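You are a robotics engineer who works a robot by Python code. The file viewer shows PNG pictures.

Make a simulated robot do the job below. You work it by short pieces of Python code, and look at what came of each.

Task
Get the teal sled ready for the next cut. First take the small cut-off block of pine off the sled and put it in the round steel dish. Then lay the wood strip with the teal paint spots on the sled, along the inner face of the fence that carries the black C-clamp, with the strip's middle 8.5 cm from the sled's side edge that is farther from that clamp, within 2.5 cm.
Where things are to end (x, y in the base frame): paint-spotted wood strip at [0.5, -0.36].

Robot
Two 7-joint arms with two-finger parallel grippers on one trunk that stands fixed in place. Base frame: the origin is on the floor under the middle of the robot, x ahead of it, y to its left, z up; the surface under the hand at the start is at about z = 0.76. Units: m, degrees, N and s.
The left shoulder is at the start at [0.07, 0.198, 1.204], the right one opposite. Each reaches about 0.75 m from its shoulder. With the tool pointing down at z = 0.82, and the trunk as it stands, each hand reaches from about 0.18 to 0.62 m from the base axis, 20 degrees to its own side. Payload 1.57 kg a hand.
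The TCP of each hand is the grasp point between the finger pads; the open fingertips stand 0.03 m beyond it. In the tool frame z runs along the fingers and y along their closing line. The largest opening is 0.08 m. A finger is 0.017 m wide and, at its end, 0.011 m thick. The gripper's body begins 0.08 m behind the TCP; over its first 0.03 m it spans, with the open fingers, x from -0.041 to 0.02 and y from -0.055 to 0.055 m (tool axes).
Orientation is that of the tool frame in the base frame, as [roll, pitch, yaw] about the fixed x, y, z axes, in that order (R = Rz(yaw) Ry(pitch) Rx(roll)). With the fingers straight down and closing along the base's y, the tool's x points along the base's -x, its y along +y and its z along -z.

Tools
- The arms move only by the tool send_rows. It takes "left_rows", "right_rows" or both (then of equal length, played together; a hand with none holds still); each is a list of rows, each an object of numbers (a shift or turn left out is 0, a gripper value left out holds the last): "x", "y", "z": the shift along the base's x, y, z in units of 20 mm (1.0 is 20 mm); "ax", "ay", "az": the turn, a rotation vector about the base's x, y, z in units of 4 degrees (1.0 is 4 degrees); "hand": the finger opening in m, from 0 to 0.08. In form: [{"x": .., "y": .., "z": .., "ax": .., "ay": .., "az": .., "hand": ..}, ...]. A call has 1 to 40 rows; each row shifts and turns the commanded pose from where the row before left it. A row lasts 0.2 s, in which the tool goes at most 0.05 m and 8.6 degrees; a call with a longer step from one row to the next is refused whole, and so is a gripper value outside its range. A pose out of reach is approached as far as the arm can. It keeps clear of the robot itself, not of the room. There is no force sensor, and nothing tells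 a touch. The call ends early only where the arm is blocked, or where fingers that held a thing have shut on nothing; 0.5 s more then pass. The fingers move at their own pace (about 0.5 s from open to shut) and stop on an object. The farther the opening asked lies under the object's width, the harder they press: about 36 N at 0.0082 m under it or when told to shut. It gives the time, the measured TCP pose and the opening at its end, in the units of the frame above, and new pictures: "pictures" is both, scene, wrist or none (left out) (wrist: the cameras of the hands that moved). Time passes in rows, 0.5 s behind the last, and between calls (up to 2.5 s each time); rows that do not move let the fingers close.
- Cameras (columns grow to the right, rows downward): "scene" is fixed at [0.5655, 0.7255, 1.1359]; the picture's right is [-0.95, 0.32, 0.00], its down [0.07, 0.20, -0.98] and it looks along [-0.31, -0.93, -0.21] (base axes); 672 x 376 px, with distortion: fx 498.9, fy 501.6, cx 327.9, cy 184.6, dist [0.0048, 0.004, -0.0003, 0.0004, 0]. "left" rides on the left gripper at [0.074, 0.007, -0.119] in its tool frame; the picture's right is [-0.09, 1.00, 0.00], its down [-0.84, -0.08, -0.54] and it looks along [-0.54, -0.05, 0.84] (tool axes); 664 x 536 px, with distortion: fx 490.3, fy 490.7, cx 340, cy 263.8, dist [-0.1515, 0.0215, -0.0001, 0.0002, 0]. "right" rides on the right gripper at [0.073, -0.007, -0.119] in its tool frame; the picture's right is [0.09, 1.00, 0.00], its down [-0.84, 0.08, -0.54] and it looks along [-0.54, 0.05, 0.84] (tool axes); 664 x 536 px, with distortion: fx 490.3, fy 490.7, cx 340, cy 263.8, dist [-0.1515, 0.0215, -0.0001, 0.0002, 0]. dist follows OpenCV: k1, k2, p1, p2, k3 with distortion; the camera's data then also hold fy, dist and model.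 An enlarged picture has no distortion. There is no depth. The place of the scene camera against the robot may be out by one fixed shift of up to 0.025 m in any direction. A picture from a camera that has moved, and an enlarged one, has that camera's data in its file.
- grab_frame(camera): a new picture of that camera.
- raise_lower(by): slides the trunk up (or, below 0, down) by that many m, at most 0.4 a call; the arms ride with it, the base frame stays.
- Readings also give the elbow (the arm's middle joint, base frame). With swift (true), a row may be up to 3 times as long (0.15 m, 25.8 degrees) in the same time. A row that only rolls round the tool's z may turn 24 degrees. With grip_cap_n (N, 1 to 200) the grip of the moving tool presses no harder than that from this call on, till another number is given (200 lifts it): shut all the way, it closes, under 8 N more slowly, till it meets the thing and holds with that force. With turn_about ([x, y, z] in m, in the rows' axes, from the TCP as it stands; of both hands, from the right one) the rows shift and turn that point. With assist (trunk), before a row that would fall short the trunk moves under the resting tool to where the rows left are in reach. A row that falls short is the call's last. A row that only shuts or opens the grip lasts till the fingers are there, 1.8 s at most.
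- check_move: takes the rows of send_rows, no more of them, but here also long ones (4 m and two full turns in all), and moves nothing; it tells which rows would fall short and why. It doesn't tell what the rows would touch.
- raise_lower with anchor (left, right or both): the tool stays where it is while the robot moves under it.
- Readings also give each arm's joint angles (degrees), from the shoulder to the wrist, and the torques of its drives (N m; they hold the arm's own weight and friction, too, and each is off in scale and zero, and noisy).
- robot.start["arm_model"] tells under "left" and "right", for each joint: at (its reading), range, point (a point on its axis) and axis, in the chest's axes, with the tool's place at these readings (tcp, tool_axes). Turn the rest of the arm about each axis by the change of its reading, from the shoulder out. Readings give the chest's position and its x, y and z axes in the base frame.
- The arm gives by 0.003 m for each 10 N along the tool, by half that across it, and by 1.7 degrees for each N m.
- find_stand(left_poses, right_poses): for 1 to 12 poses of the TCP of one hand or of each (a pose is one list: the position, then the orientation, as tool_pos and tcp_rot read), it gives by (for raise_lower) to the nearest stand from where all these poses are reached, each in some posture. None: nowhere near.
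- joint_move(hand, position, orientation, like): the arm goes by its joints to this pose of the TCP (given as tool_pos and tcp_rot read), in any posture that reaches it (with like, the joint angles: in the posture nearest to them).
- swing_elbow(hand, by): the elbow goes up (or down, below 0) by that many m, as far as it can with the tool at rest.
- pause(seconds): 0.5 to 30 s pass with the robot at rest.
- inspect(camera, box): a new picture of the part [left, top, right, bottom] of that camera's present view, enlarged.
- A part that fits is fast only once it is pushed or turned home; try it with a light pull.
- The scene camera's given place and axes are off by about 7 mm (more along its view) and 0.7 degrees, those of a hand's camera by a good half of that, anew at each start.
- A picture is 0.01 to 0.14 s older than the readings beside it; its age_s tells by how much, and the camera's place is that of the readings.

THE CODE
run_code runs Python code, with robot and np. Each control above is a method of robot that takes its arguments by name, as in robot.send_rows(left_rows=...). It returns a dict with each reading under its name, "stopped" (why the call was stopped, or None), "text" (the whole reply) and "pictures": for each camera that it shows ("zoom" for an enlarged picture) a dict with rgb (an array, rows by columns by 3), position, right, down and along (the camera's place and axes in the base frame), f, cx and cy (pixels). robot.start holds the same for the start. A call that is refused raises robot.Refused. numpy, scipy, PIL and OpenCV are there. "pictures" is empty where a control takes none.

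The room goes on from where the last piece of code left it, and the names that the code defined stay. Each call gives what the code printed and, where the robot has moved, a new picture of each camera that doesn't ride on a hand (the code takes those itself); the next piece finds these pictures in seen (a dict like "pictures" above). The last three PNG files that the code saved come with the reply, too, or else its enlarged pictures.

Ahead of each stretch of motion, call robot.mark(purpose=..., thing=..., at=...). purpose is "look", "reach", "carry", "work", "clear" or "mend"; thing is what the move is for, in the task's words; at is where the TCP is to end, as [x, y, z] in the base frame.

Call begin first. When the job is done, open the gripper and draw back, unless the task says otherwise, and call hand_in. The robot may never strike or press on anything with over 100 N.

Request:
begin()

```text
The code runs in /workdir/runs/start0.
t: 0.0
left_tool_pos: [0.3881, -0.0428, 1.196]
left_tcp_rot: [180.0, -0.1, 180.0]
left_gripper_width: 0.08
left_joint angles: [121.0, 13.1, -82.6, 93.0, 121.5, -101.4, 85.3]
left_joint torques: [9.3, 2.56, 5.4, -2.37, -0.67, 0.05, -0.05]
left_elbow: [0.2833, 0.2294, 1.3368]
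right_tool_pos: [0.361, -0.3407, 1.2184]
right_tcp_rot: [-180.0, -0.1, 180.0]
right_gripper_width: 0.08
right_joint angles: [-2.0, 117.7, 21.9, 88.5, -61.3, 108.0, -170.9]
right_joint torques: [5.78, 10.66, 7.47, -1.05, 0.79, 0.1, -0.06]
right_elbow: [0.1, -0.4145, 1.3276]
trunk travel left (down, up): [-0.778, 0.162]
chest position: [0.0022, -0.003, 1.2042]
chest axes: [[1.0, 0.0, -0.0022], [0.0, 1.0, 0.0013], [0.0022, -0.0013, 1.0]]
at 0 s; pictures: scene
```

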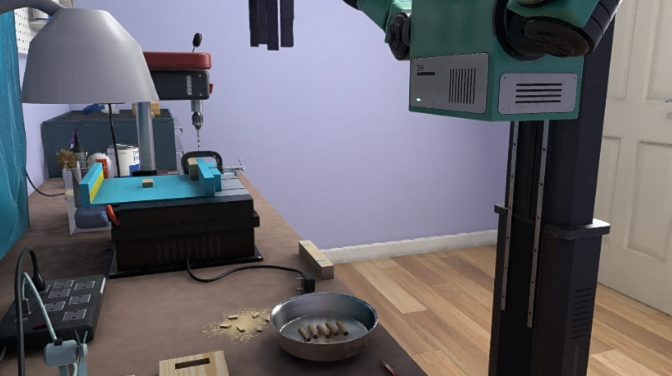

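```python
from PIL import Image
import json
print({k:v for k,v in robot.start.items() if k not in('pictures','text')})
P={}
for c in ['scene','left','right']:
    r=robot.grab_frame(camera=c)
    p=r['pictures'][c]; P[c]=p
    print(c,{k:v for k,v in p.items() if k!='rgb'})
    im=Image.fromarray(p['rgb']); im=im.resize((im.width*2,im.height*2),Image.LANCZOS); im.save(c+'0.png')
```

```text
{'stopped': None, 't': 0.0, 'left_tool_pos': [0.3881, -0.0428, 1.196], 'left_tcp_rot': [180.0, -0.1, 180.0], 'left_gripper_width': 0.08, 'left_joint angles': [121.0, 13.1, -82.6, 93.0, 121.5, -101.4, 85.3], 'left_joint torques': [9.3, 2.56, 5.4, -2.37, -0.67, 0.05, -0.05], 'left_elbow': [0.2833, 0.2294, 1.3368], 'right_tool_pos': [0.361, -0.3407, 1.2184], 'right_tcp_rot': [-180.0, -0.1, 180.0], 'right_gripper_width': 0.08, 'right_joint angles': [-2.0, 117.7, 21.9, 88.5, -61.3, 108.0, -170.9], 'right_joint torques': [5.78, 10.66, 7.47, -1.05, 0.79, 0.1, -0.06], 'right_elbow': [0.1, -0.4145, 1.3276], 'trunk travel left (down, up)': [-0.778, 0.162], 'chest position': [0.0022, -0.003, 1.2042], 'chest axes': [[1.0, 0.0, -0.0022], [0.0, 1.0, 0.0013], [0.0022, -0.0013, 1.0]], 'arm_model': {'left': {'at': [121.02, 13.05, -82.59, 93.05, 121.52, -101.45, 85.26], 'range': [[-66.0, 170.0], [-23.0, 147.0], [-147.0, 147.0], [2.0, 144.0], [-164.0, 164.0], [-115.0, 115.0], [-172.0, 172.0]], 'point': [[0.0674, 0.1351, 0.0003], [0.0674, 0.1999, 0.0002], [0.1299, 0.2169, 0.0379], [0.2791, 0.2297, 0.1323], [0.3098, 0.1454, 0.1649], [0.3826, -0.0391, 0.204], [0.3828, -0.0392, 0.149]], 'axis': [[0.0, -1.0, 0.0013], [-0.5172, 0.0011, 0.8558], [-0.8337, -0.2265, -0.5036], [0.5378, -0.1267, -0.8335], [-0.0805, 0.9764, -0.2004], [-0.9966, -0.0828, -0.0033], [-0.0034, 0.0017, 1.0]], 'slides': [False, False, False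, False, False, False, False], 'tcp': [0.3834, -0.0395, -0.006], 'tool_axes': [[-1.0, -0.0002, -0.0034], [-0.0002, 1.0, -0.0017], [0.0034, -0.0017, -1.0]]}, 'right': {'at': [-1.99, 117.7, 21.92, 88.46, -61.3, 108.01, -170.93], 'range': [[-66.0, 170.0], [-23.0, 147.0], [-147.0, 147.0], [2.0, 144.0], [-164.0, 164.0], [-115.0, 115.0], [-172.0, 172.0]], 'point': [[0.0674, -0.132, 0.0006], [0.0674, -0.1968, 0.0007], [0.0685, -0.2631, 0.0356], [0.0972, -0.413, 0.1254], [0.1825, -0.424, 0.1666], [0.3554, -0.3382, 0.2271], [0.3556, -0.3382, 0.1721]], 'axis': [[0.0, -1.0, 0.0013], [-0.9995, 0.0, 0.0326], [0.0152, -0.8848, 0.4658], [-0.3464, 0.4324, 0.8325], [0.938, 0.1502, 0.3123], [-0.1576, 0.9875, -0.0015], [0.0034, -0.001, -1.0]], 'slides': [False, False, False, False, False, False, False], 'tcp': [0.3561, -0.3384, 0.0171], 'tool_axes': [[-1.0, 0.0001, -0.0034], [0.0001, 1.0, -0.001], [0.0034, -0.001, -1.0]]}}}
scene {'position': array([0.5655, 0.7255, 1.1359]), 'right': array([-0.9487,  0.3163,  0.    ]), 'down': array([ 0.0657,  0.197 , -0.9782]), 'along': array([-0.3094, -0.928 , -0.2076]), 'f': 498.9, 'cx': 327.9, 'cy': 184.6, 'fy': 501.6, 'dist': array([ 0.0048,  0.004 , -0.0003,  0.0004,  0.    ]), 'model': 'radial', 'age_s': 0.062}
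left {'position': array([ 0.315 , -0.0359,  1.3149]), 'right': array([0.0915, 0.9958, 0.0015]), 'down': array([ 0.8366, -0.0777,  0.5421]), 'along': array([ 0.54  , -0.0484, -0.8402]), 'f': 490.3, 'cx': 340.0, 'cy': 263.8, 'fy': 490.7, 'dist': array([-1.515e-01,  2.150e-02, -1.000e-04,  2.000e-04,  0.000e+00]), 'model': 'radial', 'age_s': 0.045}
right {'position': array([ 0.2883, -0.3488,  1.3374]), 'right': array([-0.0914,  0.9959,  0.0025]), 'down': array([0.8376, 0.0755, 0.541 ]), 'along': array([ 0.5386,  0.0515, -0.841 ]), 'f': 490.3, 'cx': 340.0, 'cy': 263.8, 'fy': 490.7, 'dist': array([-1.515e-01,  2.150e-02, -1.000e-04,  2.000e-04,  0.000e+00]), 'model': 'radial', 'age_s': 0.053}
at 0 s; pictures: scene0.png, left0.png, right0.png
```

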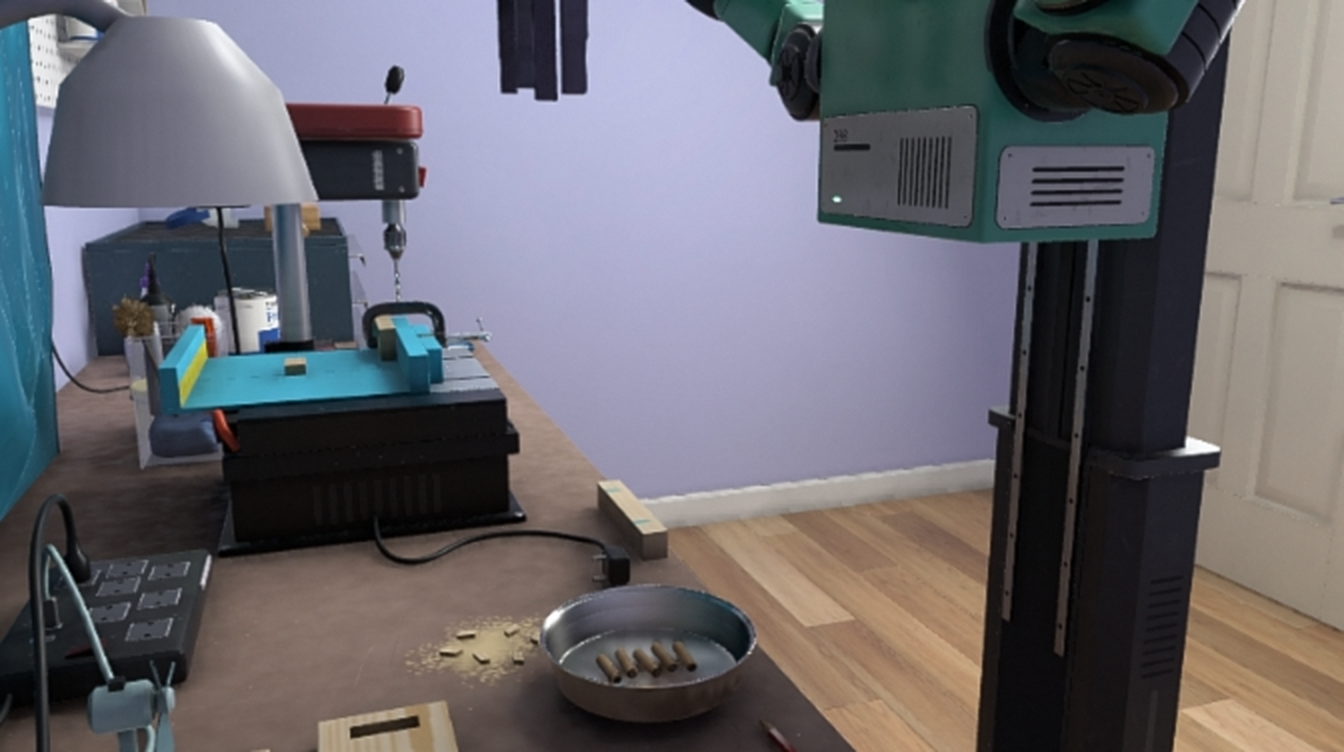

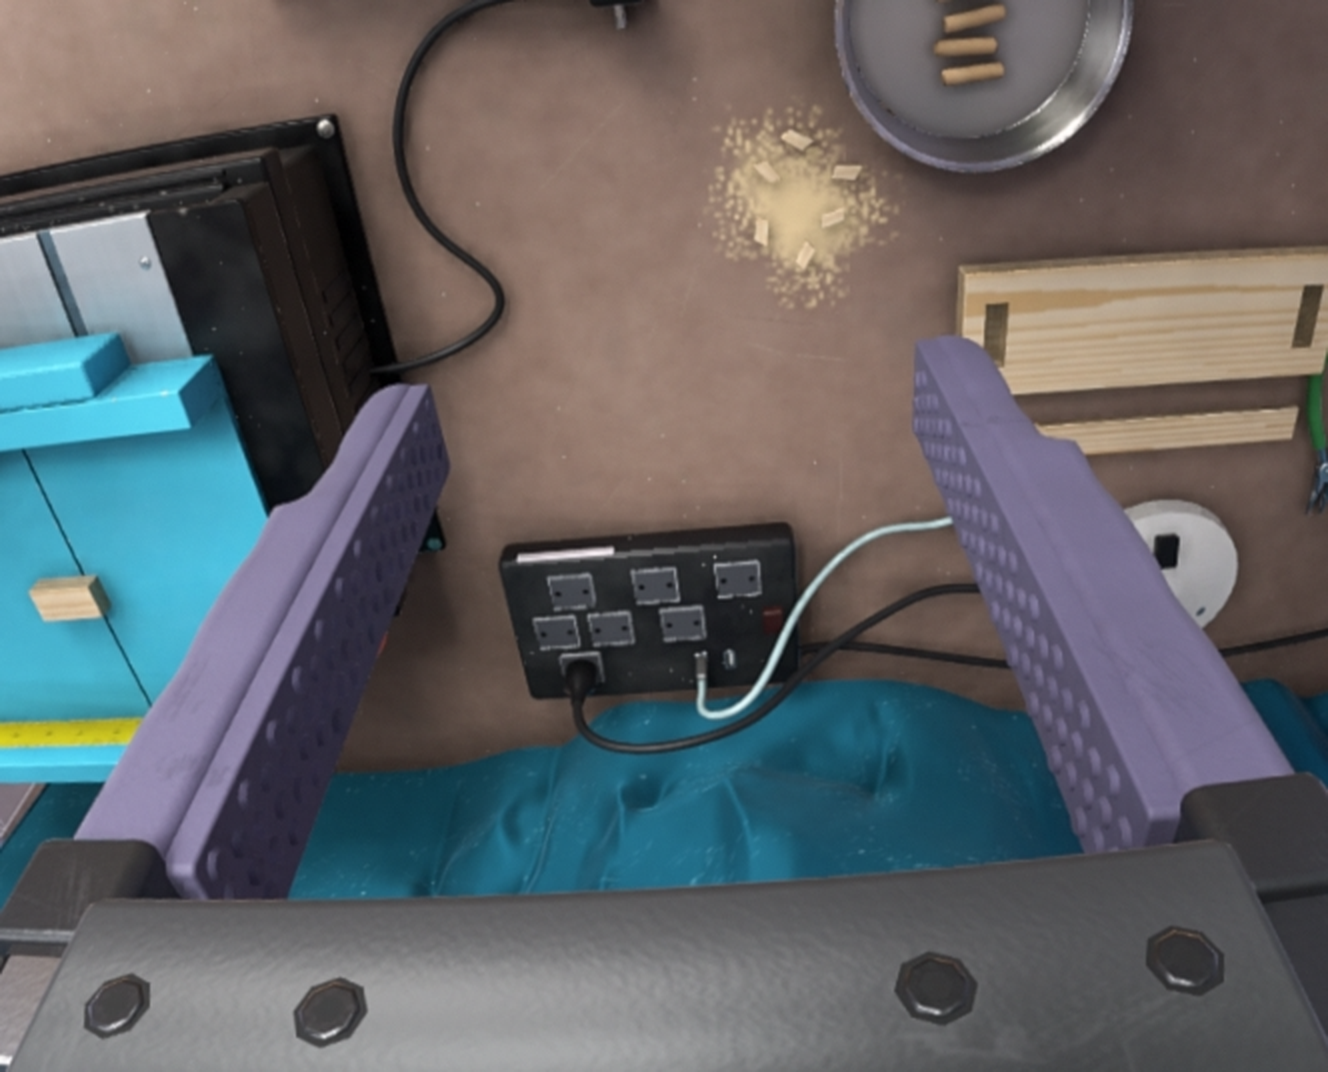

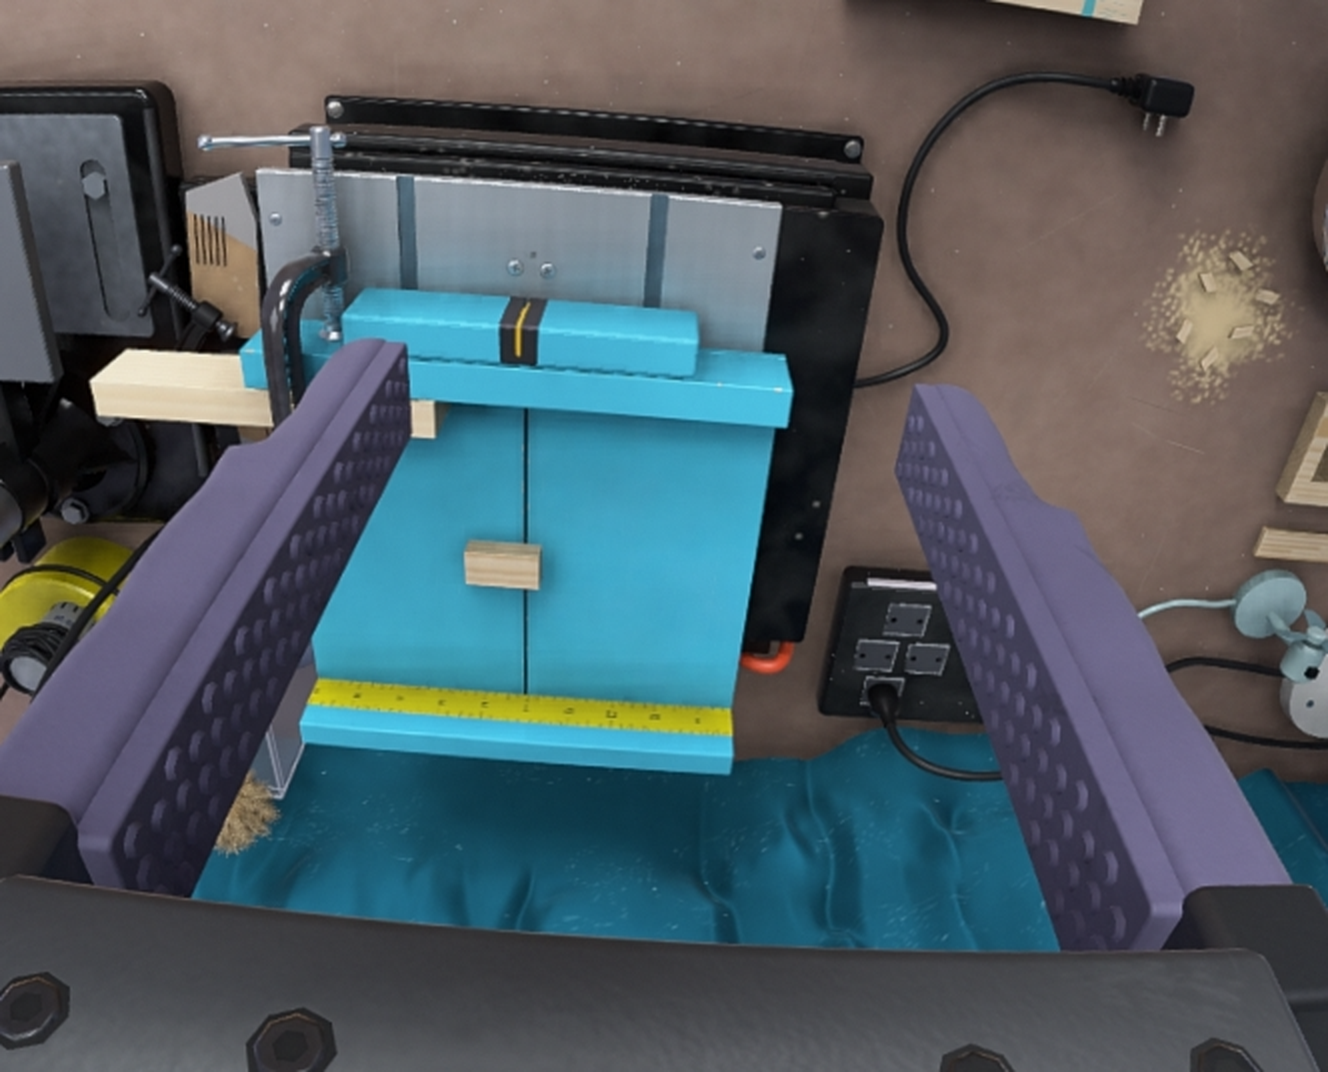

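```python
import cv2
from scipy.spatial.transform import Rotation as Rot
def ray(p,u,v):
    fy=p.get('fy',p['f'])
    K=np.array([[p['f'],0,p['cx']],[0,fy,p['cy']],[0,0,1.]])
    d=p.get('dist',None)
    if d is None: d=np.zeros(5)
    q=cv2.undistortPointsIter(np.array([[[u,v]]],float),K,np.array(d,float),None,None,(3,100,1e-9))[0,0]
    w=q[0]*p['right']+q[1]*p['down']+p['along']
    return np.array(p['position']),w/np.linalg.norm(w)
def atz(p,u,v,z):
    o,w=ray(p,u,v); return o+w*(z-o[2])/w[2]
def tri(*obs):
    A=np.zeros((3,3));b=np.zeros(3);R=[]
    for p,u,v in obs:
        o,w=ray(p,u,v);M=np.eye(3)-np.outer(w,w);A+=M;b+=M@o;R.append((o,M))
    x=np.linalg.solve(A,b)
    return x.round(4),[round(float(np.linalg.norm(M@(x-o))),4) for o,M in R]
def proj(p,X):
    X=np.atleast_2d(X)-p['position']
    c=np.stack([X@p['right'],X@p['down'],X@p['along']],1)
    fy=p.get('fy',p['f'])
    K=np.array([[p['f'],0,p['cx']],[0,fy,p['cy']],[0,0,1.]])
    d=p.get('dist',None)
    if d is None: d=np.zeros(5)
    return cv2.projectPoints(c,np.zeros(3),np.zeros(3),K,np.array(d,float))[0][:,0]
Z={}
def zoom(name,cam,box):
    r=robot.inspect(camera=cam,box=box);p=r['pictures']['zoom'];Z[name]=p
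    Image.fromarray(p['rgb']).save(name+'.png');print(name,p['rgb'].shape,{k:v for k,v in p.items() if k!='rgb'});return p
zoom('s_sled','scene',[70,135,270,235])
zoom('s_strip','scene',[270,225,370,300])
zoom('r_sled','right',[140,130,420,400]);
```

```text
s_sled (378, 672, 3) {'position': array([0.5655, 0.7255, 1.1359]), 'right': array([-0.9487,  0.3163,  0.    ]), 'down': array([ 0.0657,  0.197 , -0.9782]), 'along': array([-0.3094, -0.928 , -0.2076]), 'f': 1678.2, 'cx': 866.5, 'cy': 187.3, 'age_s': 0.062}
s_strip (378, 672, 3) {'position': array([0.5655, 0.7255, 1.1359]), 'right': array([-0.9487,  0.3163,  0.    ]), 'down': array([ 0.0657,  0.197 , -0.9782]), 'along': array([-0.3094, -0.928 , -0.2076]), 'f': 2527.1, 'cx': 375.8, 'cy': -203.8, 'age_s': 0.062}
r_sled (536, 664, 3) {'position': array([ 0.2883, -0.3488,  1.3374]), 'right': array([-0.0914,  0.9959,  0.0025]), 'down': array([0.8376, 0.0755, 0.541 ]), 'along': array([ 0.5386,  0.0515, -0.841 ]), 'f': 937.4, 'cx': 453.0, 'cy': 265.6, 'age_s': 0.053}
at 0 s; pictures: s_sled.png, s_strip.png, r_sled.png
```

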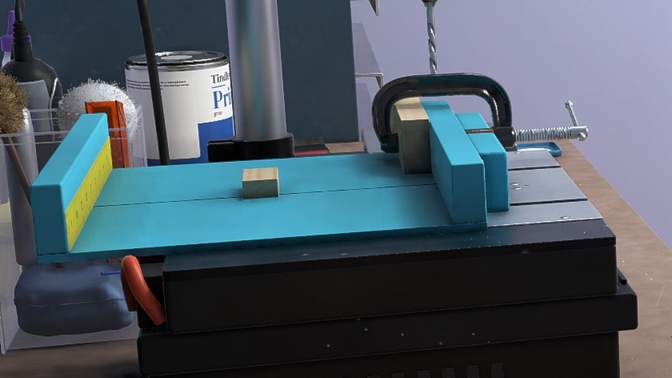

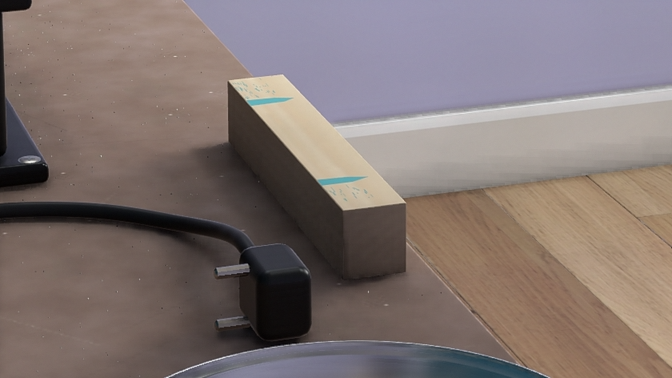

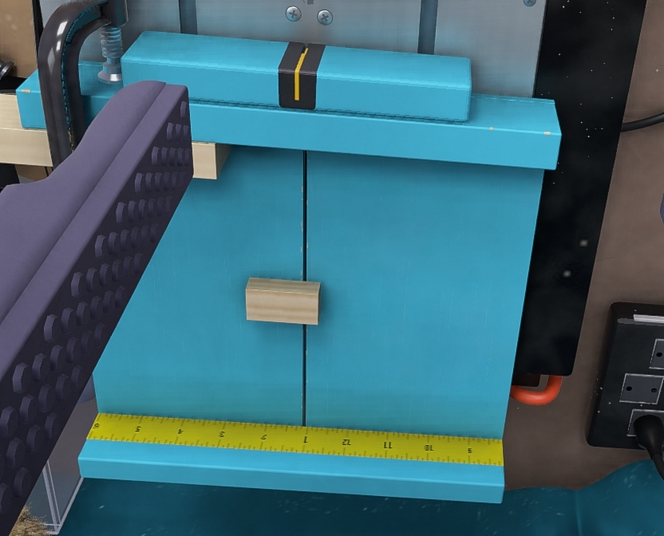

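```python
zoom('r_blk','right',[200,240,310,330])
zoom('l_blk','left',[0,160,200,400])
zoom('s_blk','scene',[100,150,230,215]);
```

```text
r_blk (536, 664, 3) {'position': array([ 0.2883, -0.3488,  1.3374]), 'right': array([-0.0914,  0.9959,  0.0025]), 'down': array([0.8376, 0.0755, 0.541 ]), 'along': array([ 0.5386,  0.0515, -0.841 ]), 'f': 2881.3, 'cx': 837.9, 'cy': 141.2, 'age_s': 0.053}
l_blk (536, 664, 3) {'position': array([ 0.315 , -0.0359,  1.3149]), 'right': array([0.0915, 0.9958, 0.0015]), 'down': array([ 0.8366, -0.0777,  0.5421]), 'along': array([ 0.54  , -0.0484, -0.8402]), 'f': 997.0, 'cx': 800.7, 'cy': 230.9, 'age_s': 0.045}
s_blk (378, 672, 3) {'position': array([0.5655, 0.7255, 1.1359]), 'right': array([-0.9487,  0.3163,  0.    ]), 'down': array([ 0.0657,  0.197 , -0.9782]), 'along': array([-0.3094, -0.928 , -0.2076]), 'f': 2581.3, 'cx': 1178.5, 'cy': 199.5, 'age_s': 0.062}
at 0 s; pictures: r_blk.png, l_blk.png, s_blk.png
```

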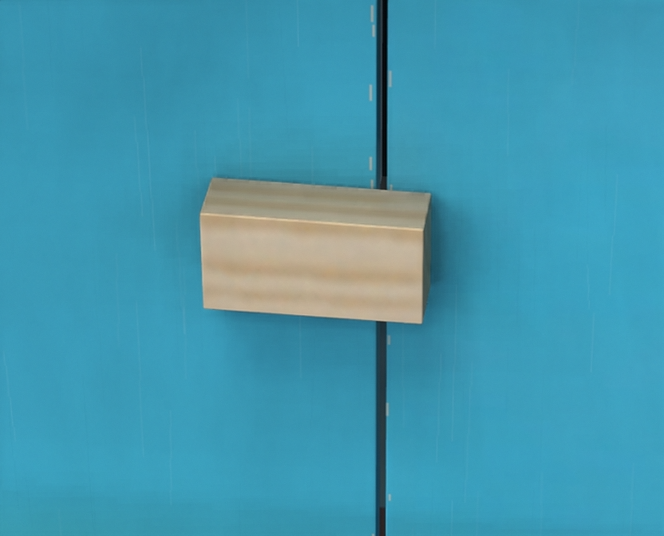

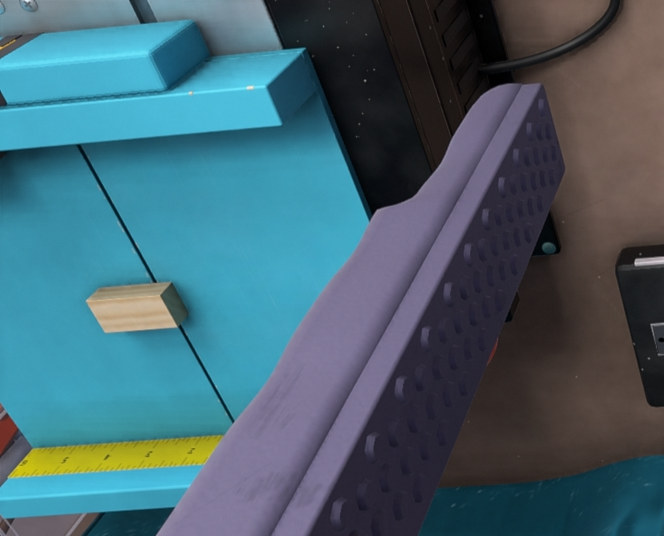

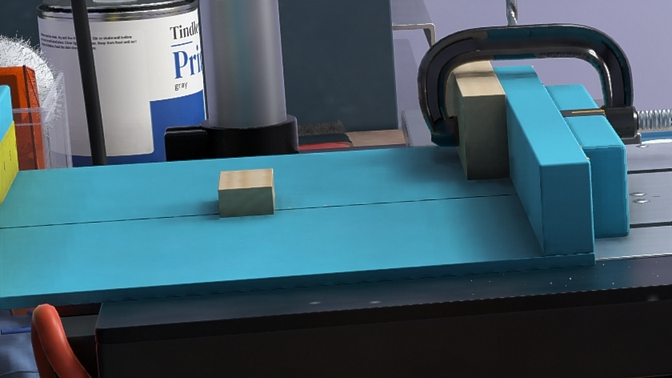

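```python
zoom('r_fence','right',[300,140,420,240])
zoom('r_strip','right',[440,0,620,100])
zoom('s_dish','scene',[250,275,400,370]);
```

```text
r_fence (536, 664, 3) {'position': array([ 0.2883, -0.3488,  1.3374]), 'right': array([-0.0914,  0.9959,  0.0025]), 'down': array([0.8376, 0.0755, 0.541 ]), 'along': array([ 0.5386,  0.0515, -0.841 ]), 'f': 2586.2, 'cx': 224.6, 'cy': 661.6, 'age_s': 0.053}
r_strip (536, 664, 3) {'position': array([ 0.2883, -0.3488,  1.3374]), 'right': array([-0.0914,  0.9959,  0.0025]), 'down': array([0.8376, 0.0755, 0.541 ]), 'along': array([ 0.5386,  0.0515, -0.841 ]), 'f': 1553.2, 'cx': -324.6, 'cy': 998.9, 'age_s': 0.053}
s_dish (378, 672, 3) {'position': array([0.5655, 0.7255, 1.1359]), 'right': array([-0.9487,  0.3163,  0.    ]), 'down': array([ 0.0657,  0.197 , -0.9782]), 'along': array([-0.3094, -0.928 , -0.2076]), 'f': 1995.4, 'cx': 347.5, 'cy': -359.7, 'age_s': 0.062}
at 0 s; pictures: r_fence.png, r_strip.png, s_dish.png
```

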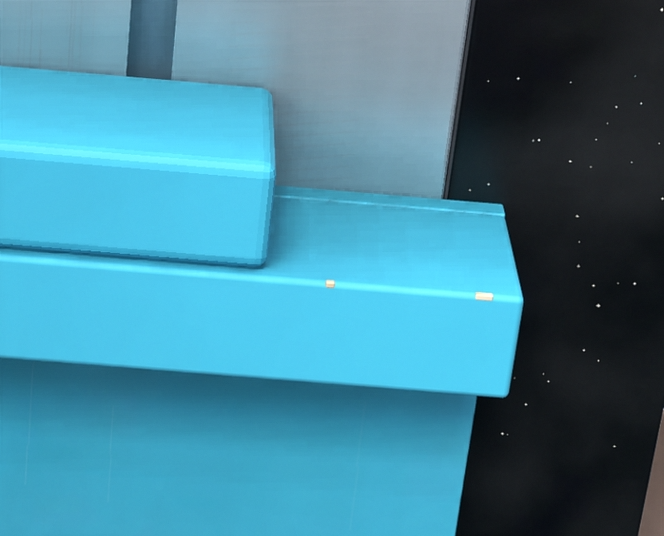

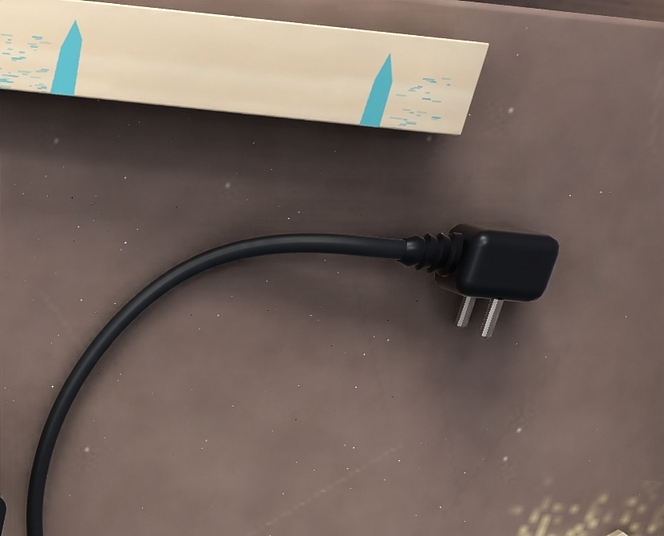

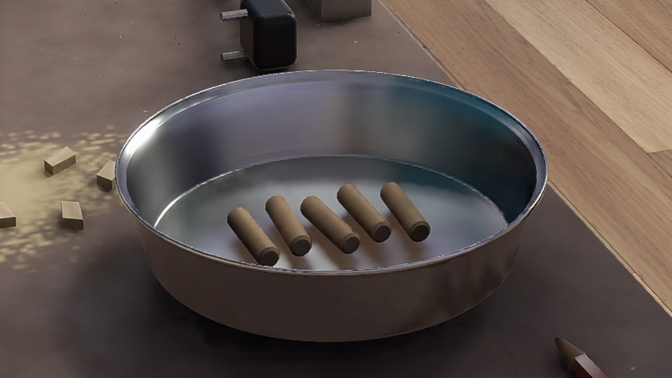

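```python
zoom('r_strip2','right',[400,0,610,30])
zoom('l_dish','left',[390,0,600,40])
print('blk top near-left(+y,-x)',tri((Z['r_blk'],424,229),(Z['l_blk'],160,293),(Z['s_blk'],273,186)), tri((Z['r_blk'],424,229),(Z['l_blk'],160,293)))
print('blk top (+y,+x)',tri((Z['r_blk'],421,323),(Z['l_blk'],178,326),(Z['s_blk'],218,189)),tri((Z['r_blk'],421,323),(Z['l_blk'],178,326)))
print('blk top (-y,-x)',tri((Z['r_blk'],201,212),(Z['l_blk'],86,301),(Z['s_blk'],272,168)),tri((Z['r_blk'],201,212),(Z['l_blk'],86,301)))
print('blk top (-y,+x)',tri((Z['r_blk'],203,308),(Z['l_blk'],105,332),(Z['s_blk'],221,171)),tri((Z['r_blk'],203,308),(Z['l_blk'],105,332)))
print('blk bottom (+y,-x)',tri((Z['r_blk'],431,193),(Z['l_blk'],171,282),(Z['s_blk'],274,213)),tri((Z['r_blk'],431,193),(Z['l_blk'],171,282)))
print('fence top inner',tri((Z['r_fence'],507,396),(Z['l_blk'],282,124),(Z['s_blk'],541,166)),tri((Z['r_fence'],507,396),(Z['l_blk'],282,124)))
print('fence top outer',tri((Z['r_fence'],523,299),(Z['l_blk'],266,85),(Z['s_blk'],590,162)),tri((Z['r_fence'],523,299),(Z['l_blk'],266,85)))
print('sled bottom outer',tri((Z['r_fence'],503,204),(Z['l_blk'],305,48),(Z['s_blk'],594,265)),tri((Z['r_fence'],503,204),(Z['l_blk'],305,48)))
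print('strip +y+x',tri((Z['r_strip'],461,134),(Z['s_strip'],343,210)))
print('strip +y-x',tri((Z['r_strip'],489,43),(Z['s_strip'],405,203)))
```

```text
r_strip2 (536, 664, 3) {'position': array([ 0.2883, -0.3488,  1.3374]), 'right': array([-0.0914,  0.9959,  0.0025]), 'down': array([0.8376, 0.0755, 0.541 ]), 'along': array([ 0.5386,  0.0515, -0.841 ]), 'f': 1373.3, 'cx': -174.9, 'cy': 890.9, 'age_s': 0.053}
l_dish (536, 664, 3) {'position': array([ 0.315 , -0.0359,  1.3149]), 'right': array([0.0915, 0.9958, 0.0015]), 'down': array([ 0.8366, -0.0777,  0.5421]), 'along': array([ 0.54  , -0.0484, -0.8402]), 'f': 1383.9, 'cx': -146.2, 'cy': 897.7, 'age_s': 0.045}
blk top near-left(+y,-x) (array([ 0.587 , -0.3911,  0.9123]), [0.0038, 0.0078, 0.0069]) (array([ 0.594 , -0.3963,  0.8966]), [0.0023, 0.0023])
blk top (+y,+x) (array([ 0.6084, -0.3914,  0.9122]), [0.0039, 0.0078, 0.0072]) (array([ 0.6161, -0.3966,  0.8962]), [0.0022, 0.0022])
blk top (-y,-x) (array([ 0.5876, -0.4308,  0.9124]), [0.0041, 0.0076, 0.007]) (array([ 0.5952, -0.4375,  0.8958]), [0.0016, 0.0016])
blk top (-y,+x) (array([ 0.6084, -0.4309,  0.9123]), [0.004, 0.0078, 0.007]) (array([ 0.6167, -0.4376,  0.8957]), [0.0021, 0.0021])
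blk bottom (+y,-x) (array([ 0.5874, -0.3914,  0.9011]), [0.0038, 0.0071, 0.0067]) (array([ 0.5941, -0.3963,  0.8856]), [0.0016, 0.0016])
fence top inner (array([ 0.4873, -0.2771,  0.9373]), [0.0038, 0.006, 0.0054]) (array([ 0.491 , -0.2786,  0.9245]), [0.0011, 0.0011])
fence top outer (array([ 0.4689, -0.277 ,  0.9377]), [0.004, 0.0062, 0.0054]) (array([ 0.4724, -0.2786,  0.9243]), [0.0009, 0.0009])
sled bottom outer (array([ 0.469 , -0.2771,  0.8973]), [0.0037, 0.0056, 0.0051]) (array([ 0.4718, -0.2785,  0.8842]), [0.0006, 0.0006])
strip +y+x (array([ 0.3008, -0.1055,  0.7963]), [0.0002, 0.0002])
strip +y-x (array([ 0.277 , -0.1056,  0.796 ]), [0.0001, 0.0001])
at 0 s; pictures: r_strip2.png, l_dish.png
```

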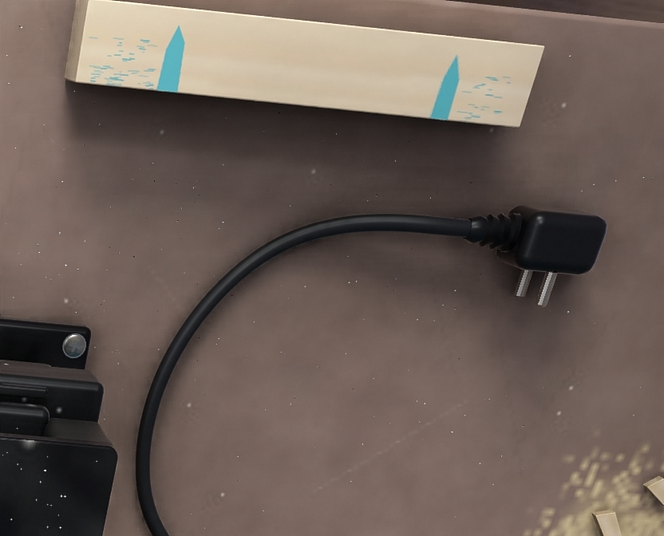

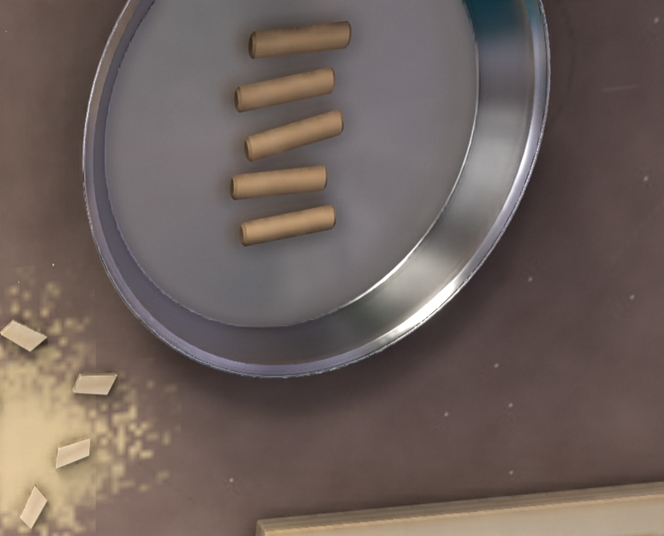

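```python
def toolR(rpy): return Rot.from_euler('xyz',rpy,degrees=True).as_matrix()
S=robot.start
for h in ['left','right']:
    R=toolR(S[h+'_tcp_rot']);t=np.array(S[h+'_tool_pos'])
    pts=np.array([[sx*.0085,sy*.04,.03] for sy in(-1,1) for sx in(1,-1)])
    print(h,proj(P[h],t+pts@R.T)*2)
zoom('r_f1','right',[150,150,240,240])
zoom('r_f2','right',[420,170,510,260])
zoom('r_chips','right',[560,100,660,200]);
```

```text
left [[435.19453294 389.81456065]
 [456.16704841 477.30065549]
 [916.00709582 348.62681928]
 [912.98778783 440.15015475]]
right [[447.70446174 348.46782243]
 [450.50620097 440.17130261]
 [928.50864489 388.88562623]
 [907.40781497 476.44120142]]
r_f1 (536, 664, 3) {'position': array([ 0.2883, -0.3488,  1.3374]), 'right': array([-0.0914,  0.9959,  0.0025]), 'down': array([0.8376, 0.0755, 0.541 ]), 'along': array([ 0.5386,  0.0515, -0.841 ]), 'f': 2811.3, 'cx': 1183.6, 'cy': 673.6, 'age_s': 0.053}
r_f2 (536, 664, 3) {'position': array([ 0.2883, -0.3488,  1.3374]), 'right': array([-0.0914,  0.9959,  0.0025]), 'down': array([0.8376, 0.0755, 0.541 ]), 'along': array([ 0.5386,  0.0515, -0.841 ]), 'f': 2851.7, 'cx': -408.2, 'cy': 558.2, 'age_s': 0.053}
r_chips (536, 664, 3) {'position': array([ 0.2883, -0.3488,  1.3374]), 'right': array([-0.0914,  0.9959,  0.0025]), 'down': array([0.8376, 0.0755, 0.541 ]), 'along': array([ 0.5386,  0.0515, -0.841 ]), 'f': 2314.6, 'cx': -1034.1, 'cy': 847.7, 'age_s': 0.053}
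at 0 s; pictures: r_f1.png, r_f2.png, r_chips.png
```

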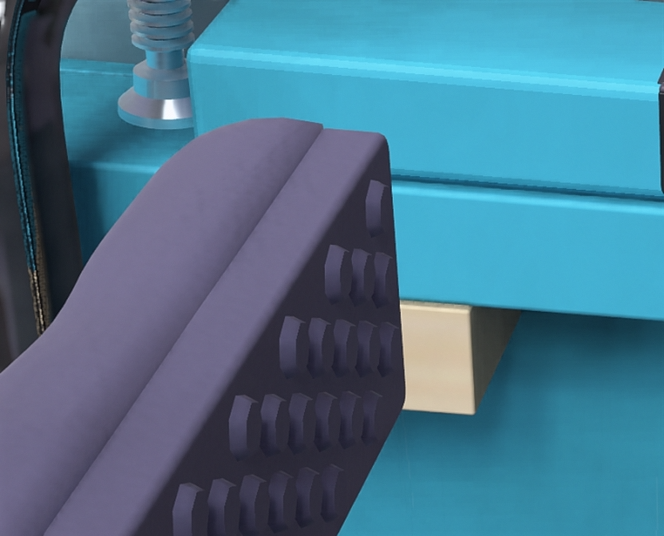

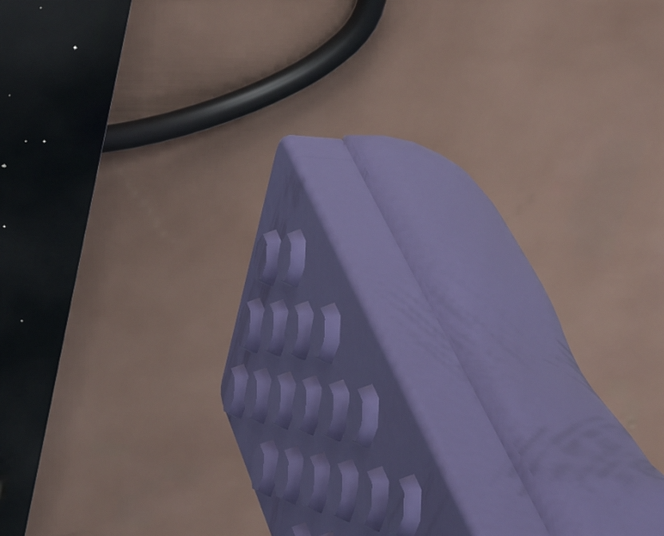

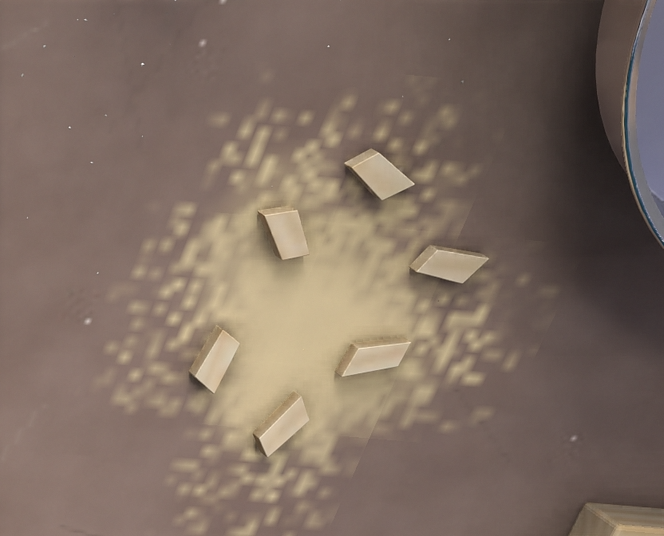

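```python
zoom('l_chips','left',[350,50,450,150])
zoom('s_chips','scene',[200,300,280,345])
zoom('l_saw','left',[0,40,190,190]);
```

```text
l_chips (536, 664, 3) {'position': array([ 0.315 , -0.0359,  1.3149]), 'right': array([0.0915, 0.9958, 0.0015]), 'down': array([ 0.8366, -0.0777,  0.5421]), 'along': array([ 0.54  , -0.0484, -0.8402]), 'f': 2449.3, 'cx': 21.4, 'cy': 1108.9, 'age_s': 0.045}
s_chips (378, 672, 3) {'position': array([0.5655, 0.7255, 1.1359]), 'right': array([-0.9487,  0.3163,  0.    ]), 'down': array([ 0.0657,  0.197 , -0.9782]), 'along': array([-0.3094, -0.928 , -0.2076]), 'f': 4189.6, 'cx': 1074.1, 'cy': -963.1, 'age_s': 0.062}
l_saw (536, 664, 3) {'position': array([ 0.315 , -0.0359,  1.3149]), 'right': array([0.0915, 0.9958, 0.0015]), 'down': array([ 0.8366, -0.0777,  0.5421]), 'along': array([ 0.54  , -0.0484, -0.8402]), 'f': 1400.1, 'cx': 1100.3, 'cy': 737.0, 'age_s': 0.045}
at 0 s; pictures: l_chips.png, s_chips.png, l_saw.png
```

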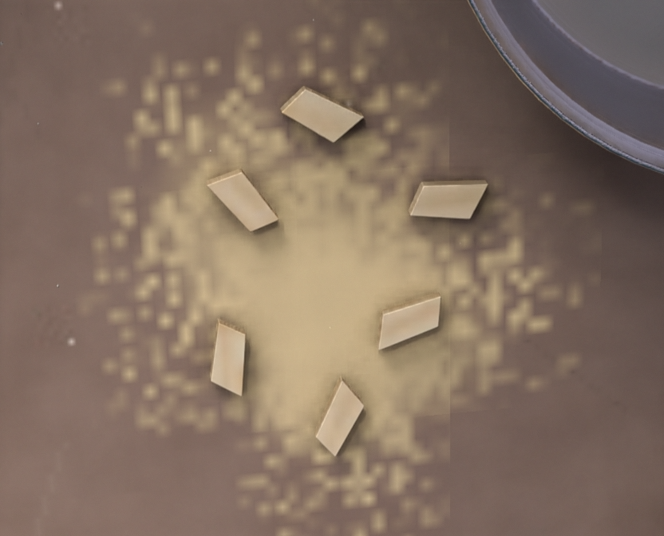

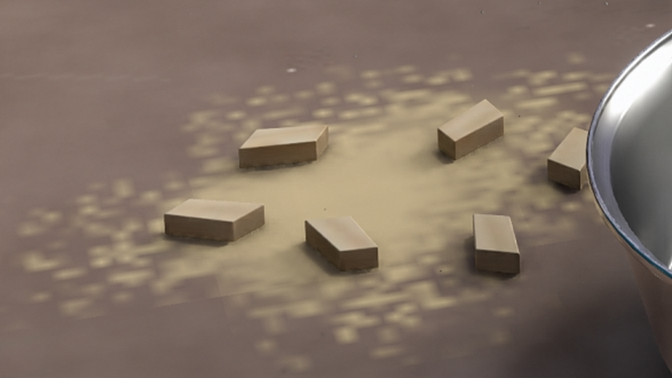

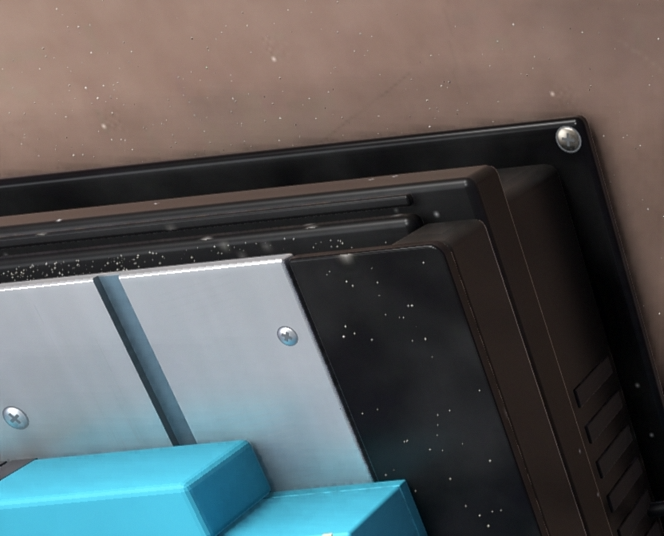

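```python
zoom('r_saw','right',[310,50,450,150])
zoom('s_saw','scene',[195,150,275,215])
zoom('r_clamp','right',[30,50,250,240]);
```

```text
r_saw (536, 664, 3) {'position': array([ 0.2883, -0.3488,  1.3374]), 'right': array([-0.0914,  0.9959,  0.0025]), 'down': array([0.8376, 0.0755, 0.541 ]), 'along': array([ 0.5386,  0.0515, -0.841 ]), 'f': 2241.7, 'cx': 141.5, 'cy': 1037.9, 'age_s': 0.053}
s_saw (378, 672, 3) {'position': array([0.5655, 0.7255, 1.1359]), 'right': array([-0.9487,  0.3163,  0.    ]), 'down': array([ 0.0657,  0.197 , -0.9782]), 'along': array([-0.3094, -0.928 , -0.2076]), 'f': 2913.7, 'cx': 878.5, 'cy': 200.9, 'age_s': 0.062}
r_clamp (536, 664, 3) {'position': array([ 0.2883, -0.3488,  1.3374]), 'right': array([-0.0914,  0.9959,  0.0025]), 'down': array([0.8376, 0.0755, 0.541 ]), 'along': array([ 0.5386,  0.0515, -0.841 ]), 'f': 1233.9, 'cx': 878.8, 'cy': 596.5, 'age_s': 0.053}
at 0 s; pictures: r_saw.png, s_saw.png, r_clamp.png
```

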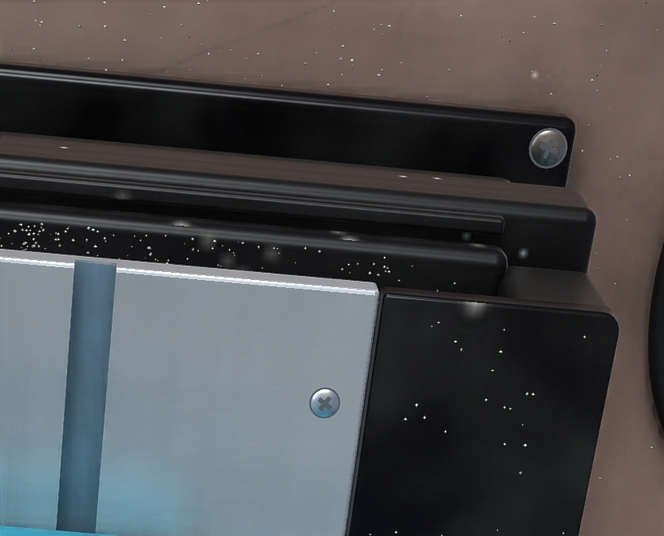

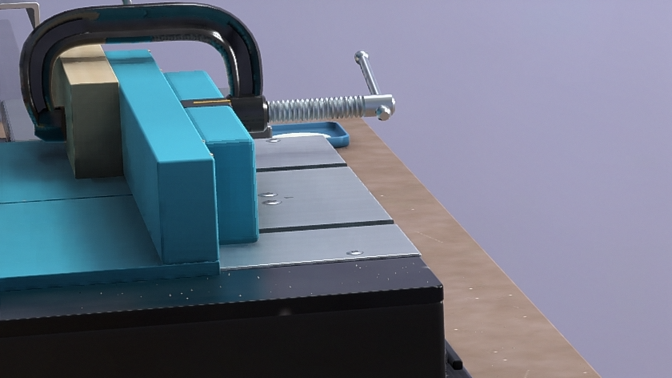

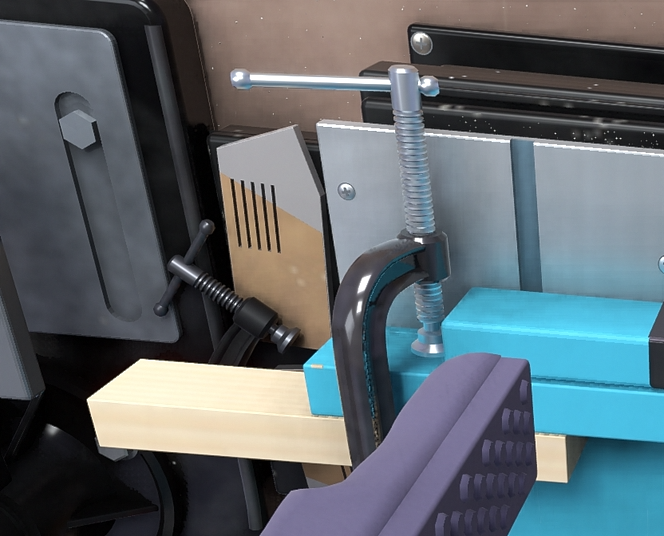

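```python
zoom('l_f1','left',[160,170,250,260])
zoom('l_f2','left',[420,150,510,240]);
```

```text
l_f1 (536, 664, 3) {'position': array([ 0.315 , -0.0359,  1.3149]), 'right': array([0.0915, 0.9958, 0.0015]), 'down': array([ 0.8366, -0.0777,  0.5421]), 'along': array([ 0.54  , -0.0484, -0.8402]), 'f': 2842.9, 'cx': 1130.6, 'cy': 558.2, 'age_s': 0.045}
l_f2 (536, 664, 3) {'position': array([ 0.315 , -0.0359,  1.3149]), 'right': array([0.0915, 0.9958, 0.0015]), 'down': array([ 0.8366, -0.0777,  0.5421]), 'along': array([ 0.54  , -0.0484, -0.8402]), 'f': 2828.5, 'cx': -403.8, 'cy': 673.8, 'age_s': 0.045}
at 0 s; pictures: l_f1.png, l_f2.png
```

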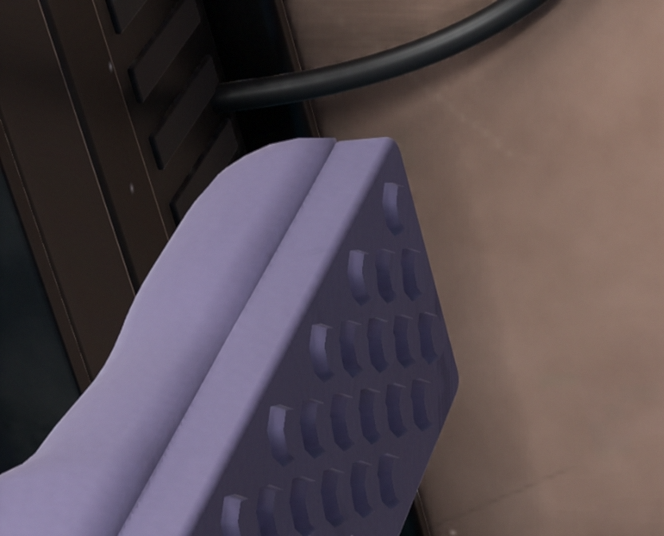

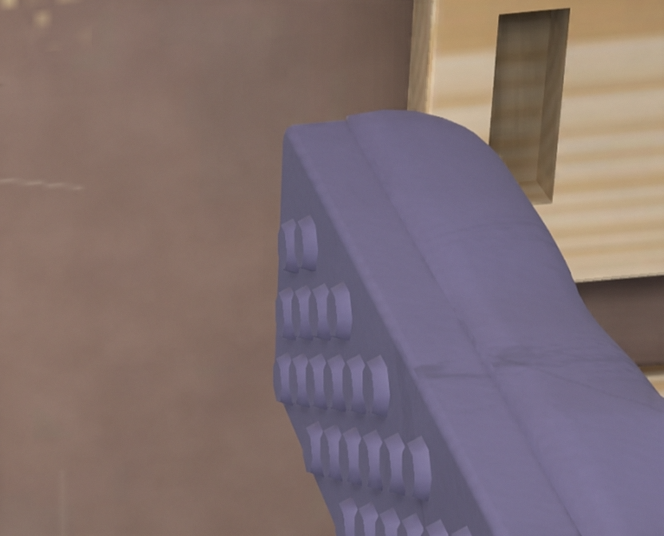

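```python
from scipy.optimize import least_squares
Z['l_0']=P['left'];Z['r_0']=P['right'];Z['s_0']=P['scene']
OBS={
'blkA':[('r_blk',424,229),('l_blk',160,293),('s_blk',273,186)],
'blkB':[('r_blk',421,323),('l_blk',178,326),('s_blk',218,189)],
'blkC':[('r_blk',201,212),('l_blk',86,301),('s_blk',272,168)],
'blkD':[('r_blk',203,308),('l_blk',105,332),('s_blk',221,171)],
'blkAb':[('r_blk',431,193),('l_blk',171,282),('s_blk',274,213)],
'fin':[('r_fence',507,396),('l_blk',282,124),('s_blk',541,166),('s_saw',158,164)],
'fout':[('r_fence',523,299),('l_blk',266,85),('s_blk',590,162),('s_saw',214,159)],
'sledb':[('r_fence',503,204),('l_blk',305,48),('l_saw',405,480),('s_saw',219,275)],
'strA':[('r_strip',461,134),('r_strip2',520,126),('s_strip',343,210)],
'strB':[('r_strip',489,43),('r_strip2',544,46),('s_strip',405,203)],
'strC':[('r_strip2',76,81),('s_strip',228,81)],
'strCb':[('r_strip2',65,78),('s_strip',229,143)],
'sp1':[('r_strip2',179,25),('s_strip',293,99)],
'sp2':[('r_strip2',456,55),('s_strip',367,177)],
'scr1':[('r_saw',548,148),('l_saw',568,139),('s_strip',30,159)],
'scr2':[('r_saw',324,403),('l_saw',287,336),('s_saw',354,253)],
'scr3':[('r_sled',325,17),('l_saw',15,418),('s_saw',271,202)],
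'dot1':[('r_chips',87,321),('l_chips',71,342),('s_chips',291,70)],
'dot2':[('r_chips',203,43),('l_chips',58,6)],
'dot3':[('r_saw',535,75),('l_saw',554,94)],
'ch1':[('r_chips',268,457),('l_chips',335,456),('s_chips',164,213)],
'ch2':[('r_chips',489,259),('l_chips',487,182),('s_chips',519,253)],
'ch3':[('r_chips',214,393),('l_chips',241,395),('s_chips',239,149)],
'ch4':[('r_chips',411,342),('l_chips',440,297),('s_chips',378,247)],
}
TOBS=[('f0',-1,'r_f1',387,133),('f1',-1,'r_f1',406,402),('f0',1,'r_f2',283,135),('f1',1,'r_f2',220,395),
('f0',-1,'l_f1',395,137),('f1',-1,'l_f1',459,383),('f0',1,'l_f2',285,127),('f1',1,'l_f2',275,385),
('f2',-1,'r_f1',323,127),('f2',1,'r_f2',343,138),('f2',-1,'l_f1',336,140),('f2',1,'l_f2',345,120),
('b0',-1,'l_0',117/2,1003/2),('b0',1,'l_0',1185/2,959/2),('b1',-1,'l_0',330/2,1012/2),('b1',1,'l_0',936/2,987/2),
('b0',-1,'r_0',33/2,1008/2),('b1',-1,'r_0',290/2,1048/2)]
T0={'f0':([.0085,.04,.03],.001),'f1':([-.0085,.04,.03],.001),'f2':([.0085,.043,.03],.003),'b0':([.02,.06,-.085],.05),'b1':([.02,.035,-.085],.05)}
def corr(p,d):
    A=np.stack([p['right'],p['down'],p['along']],1)
    q=dict(p);q['position']=p['position']+A@d[:3]
    B=A@Rot.from_rotvec(d[3:]).as_matrix()
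    q['right'],q['down'],q['along']=B.T
    return q
CI={'s':0,'l':1,'r':2}
def camdir(p,u,v):
    o,w=ray(p,u,v);A=np.stack([p['right'],p['down'],p['along']],1);c=np.linalg.solve(A,w);return c/np.linalg.norm(c)
def BA(extra=None,verbose=True):
    names=list(OBS);tn=list(T0)
    X0=np.array([tri(*[(Z[n],u,v) for n,u,v in OBS[k]])[0] for k in names])
    x0=np.r_[np.zeros(18),X0.ravel(),np.array([T0[k][0] for k in tn]).ravel()]
    ob=[(i,n,camdir(Z[n],u,v)) for i,k in enumerate(names) for n,u,v in OBS[k]]
    tob=[(tn.index(k),s,n,camdir(Z[n],u,v)) for k,s,n,u,v in TOBS]
    def un(x):
        return x[:18].reshape(3,6),x[18:18+3*len(names)].reshape(-1,3),x[18+3*len(names):].reshape(-1,3)
    used=set([o[1] for o in ob]+[o[2] for o in tob])
    TP={h[0]:(np.array(S[h+'_tool_pos']),toolR(S[h+'_tcp_rot'])) for h in['left','right']}
    def res(x):
        D,X,T=un(x);r=[]
        C={n:corr(Z[n],D[CI[n[0]]]) for n in used}
        def e(n,pt,c):
            q=C[n];v=pt-q['position'];v=np.array([v@q['right'],v@q['down'],v@q['along']]);return (v/np.linalg.norm(v)-c)
        for i,n,c in ob: r+=list(e(n,X[i],c)/.001)
        for i,s,n,c in tob:
            t,R=TP[n[0]]; r+=list(e(n,t+R@(T[i]*[1,s,1]),c)/.003)
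        r+=list(D[0]/[.015,.015,.018,.012,.012,.012])
        for j in(1,2): r+=list(D[j]/[.003,.003,.005,.006,.006,.006])
        for i,k in enumerate(tn): r+=list((T[i]-T0[k][0])/T0[k][1])
        N=dict(zip(names,X))
        for g in [['dot1','dot2','dot3','strCb'],['strA','strB','strC','sp1','sp2'],['blkA','blkB','blkC','blkD'],['scr2','scr3']]:
            z=np.array([N[k][2] for k in g]);r+=list((z-z.mean())/.0007)
        r.append((N['dot1'][2]-.76)/.005)
        if extra: r+=extra(N)
        return np.array(r)
    s=least_squares(res,x0,x_scale=.01)
    D,X,T=un(s.x)
    if verbose:
        print('cost',s.cost,len(s.fun));print(np.c_[D[:,:3]*1000,np.degrees(D[:,3:])].round(2))
        cov=np.linalg.inv(s.jac.T@s.jac);sd=un(np.sqrt(np.diag(cov)))[1]
        for k,x,e in zip(names,X,sd):print(k,x.round(4),e.round(4))
        print(T.round(4))
    return D,dict(zip(names,X))
D,N=BA()
```

```text
cost 8.481419990067433 310
[[-4.520e+00  1.039e+01  1.064e+01 -3.000e-02  2.100e-01  1.000e-02]
 [ 1.820e+00  8.700e-01 -3.600e-01 -1.900e-01 -4.200e-01  5.000e-02]
 [ 5.280e+00  5.200e-01  6.500e+00  1.400e-01 -2.700e-01 -3.000e-02]]
blkA [ 0.5877 -0.3916  0.9069] [0.002  0.001  0.0025]
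blkB [ 0.609  -0.3918  0.9068] [0.002  0.001  0.0025]
blkC [ 0.5882 -0.4313  0.9069] [0.002  0.0011 0.0026]
blkD [ 0.609  -0.4315  0.9069] [0.0021 0.0011 0.0026]
blkAb [ 0.588  -0.3918  0.8957] [0.002  0.001  0.0026]
fin [ 0.4889 -0.2772  0.9307] [0.0016 0.0007 0.0022]
fout [ 0.4705 -0.2771  0.9309] [0.0016 0.0006 0.0022]
sledb [ 0.4703 -0.2772  0.8908] [0.0017 0.0007 0.0023]
strA [ 0.3035 -0.1015  0.7882] [0.0019 0.0011 0.0026]
strB [ 0.2797 -0.1017  0.7881] [0.0019 0.0011 0.0026]
strC [ 0.3039 -0.257   0.788 ] [0.0019 0.0009 0.0026]
strCb [ 0.3039 -0.2568  0.7607] [0.002  0.0009 0.0027]
sp1 [ 0.2849 -0.2257  0.7881] [0.0019 0.0009 0.0026]
sp2 [ 0.2849 -0.1305  0.7882] [0.0019 0.0011 0.0026]
scr1 [ 0.3916 -0.2384  0.7703] [0.0019 0.0008 0.0027]
scr2 [ 0.4215 -0.2961  0.8906] [0.0016 0.0007 0.0023]
scr3 [ 0.4383 -0.3924  0.8908] [0.0017 0.0009 0.0024]
dot1 [ 0.471  -0.0403  0.7608] [0.0021 0.0011 0.0026]
dot2 [ 0.4014 -0.037   0.7608] [0.002  0.0011 0.0027]
dot3 [ 0.3775 -0.2426  0.7607] [0.002  0.0008 0.0027]
ch1 [0.5014 0.0176 0.7649] [0.0021 0.0012 0.0028]
ch2 [0.4447 0.0517 0.7649] [0.0021 0.0013 0.0028]
ch3 [ 0.4855 -0.0031  0.7647] [0.0021 0.0012 0.0027]
ch4 [0.4677 0.0416 0.7648] [0.0021 0.0013 0.0028]
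[[ 0.0084  0.0405  0.0298]
 [-0.0081  0.0405  0.0301]
 [ 0.0085  0.0439  0.0298]
 [ 0.0185  0.0337 -0.0879]
 [ 0.0187  0.0185 -0.0882]]
at 0 s; pictures: none, as the robot has not moved
```

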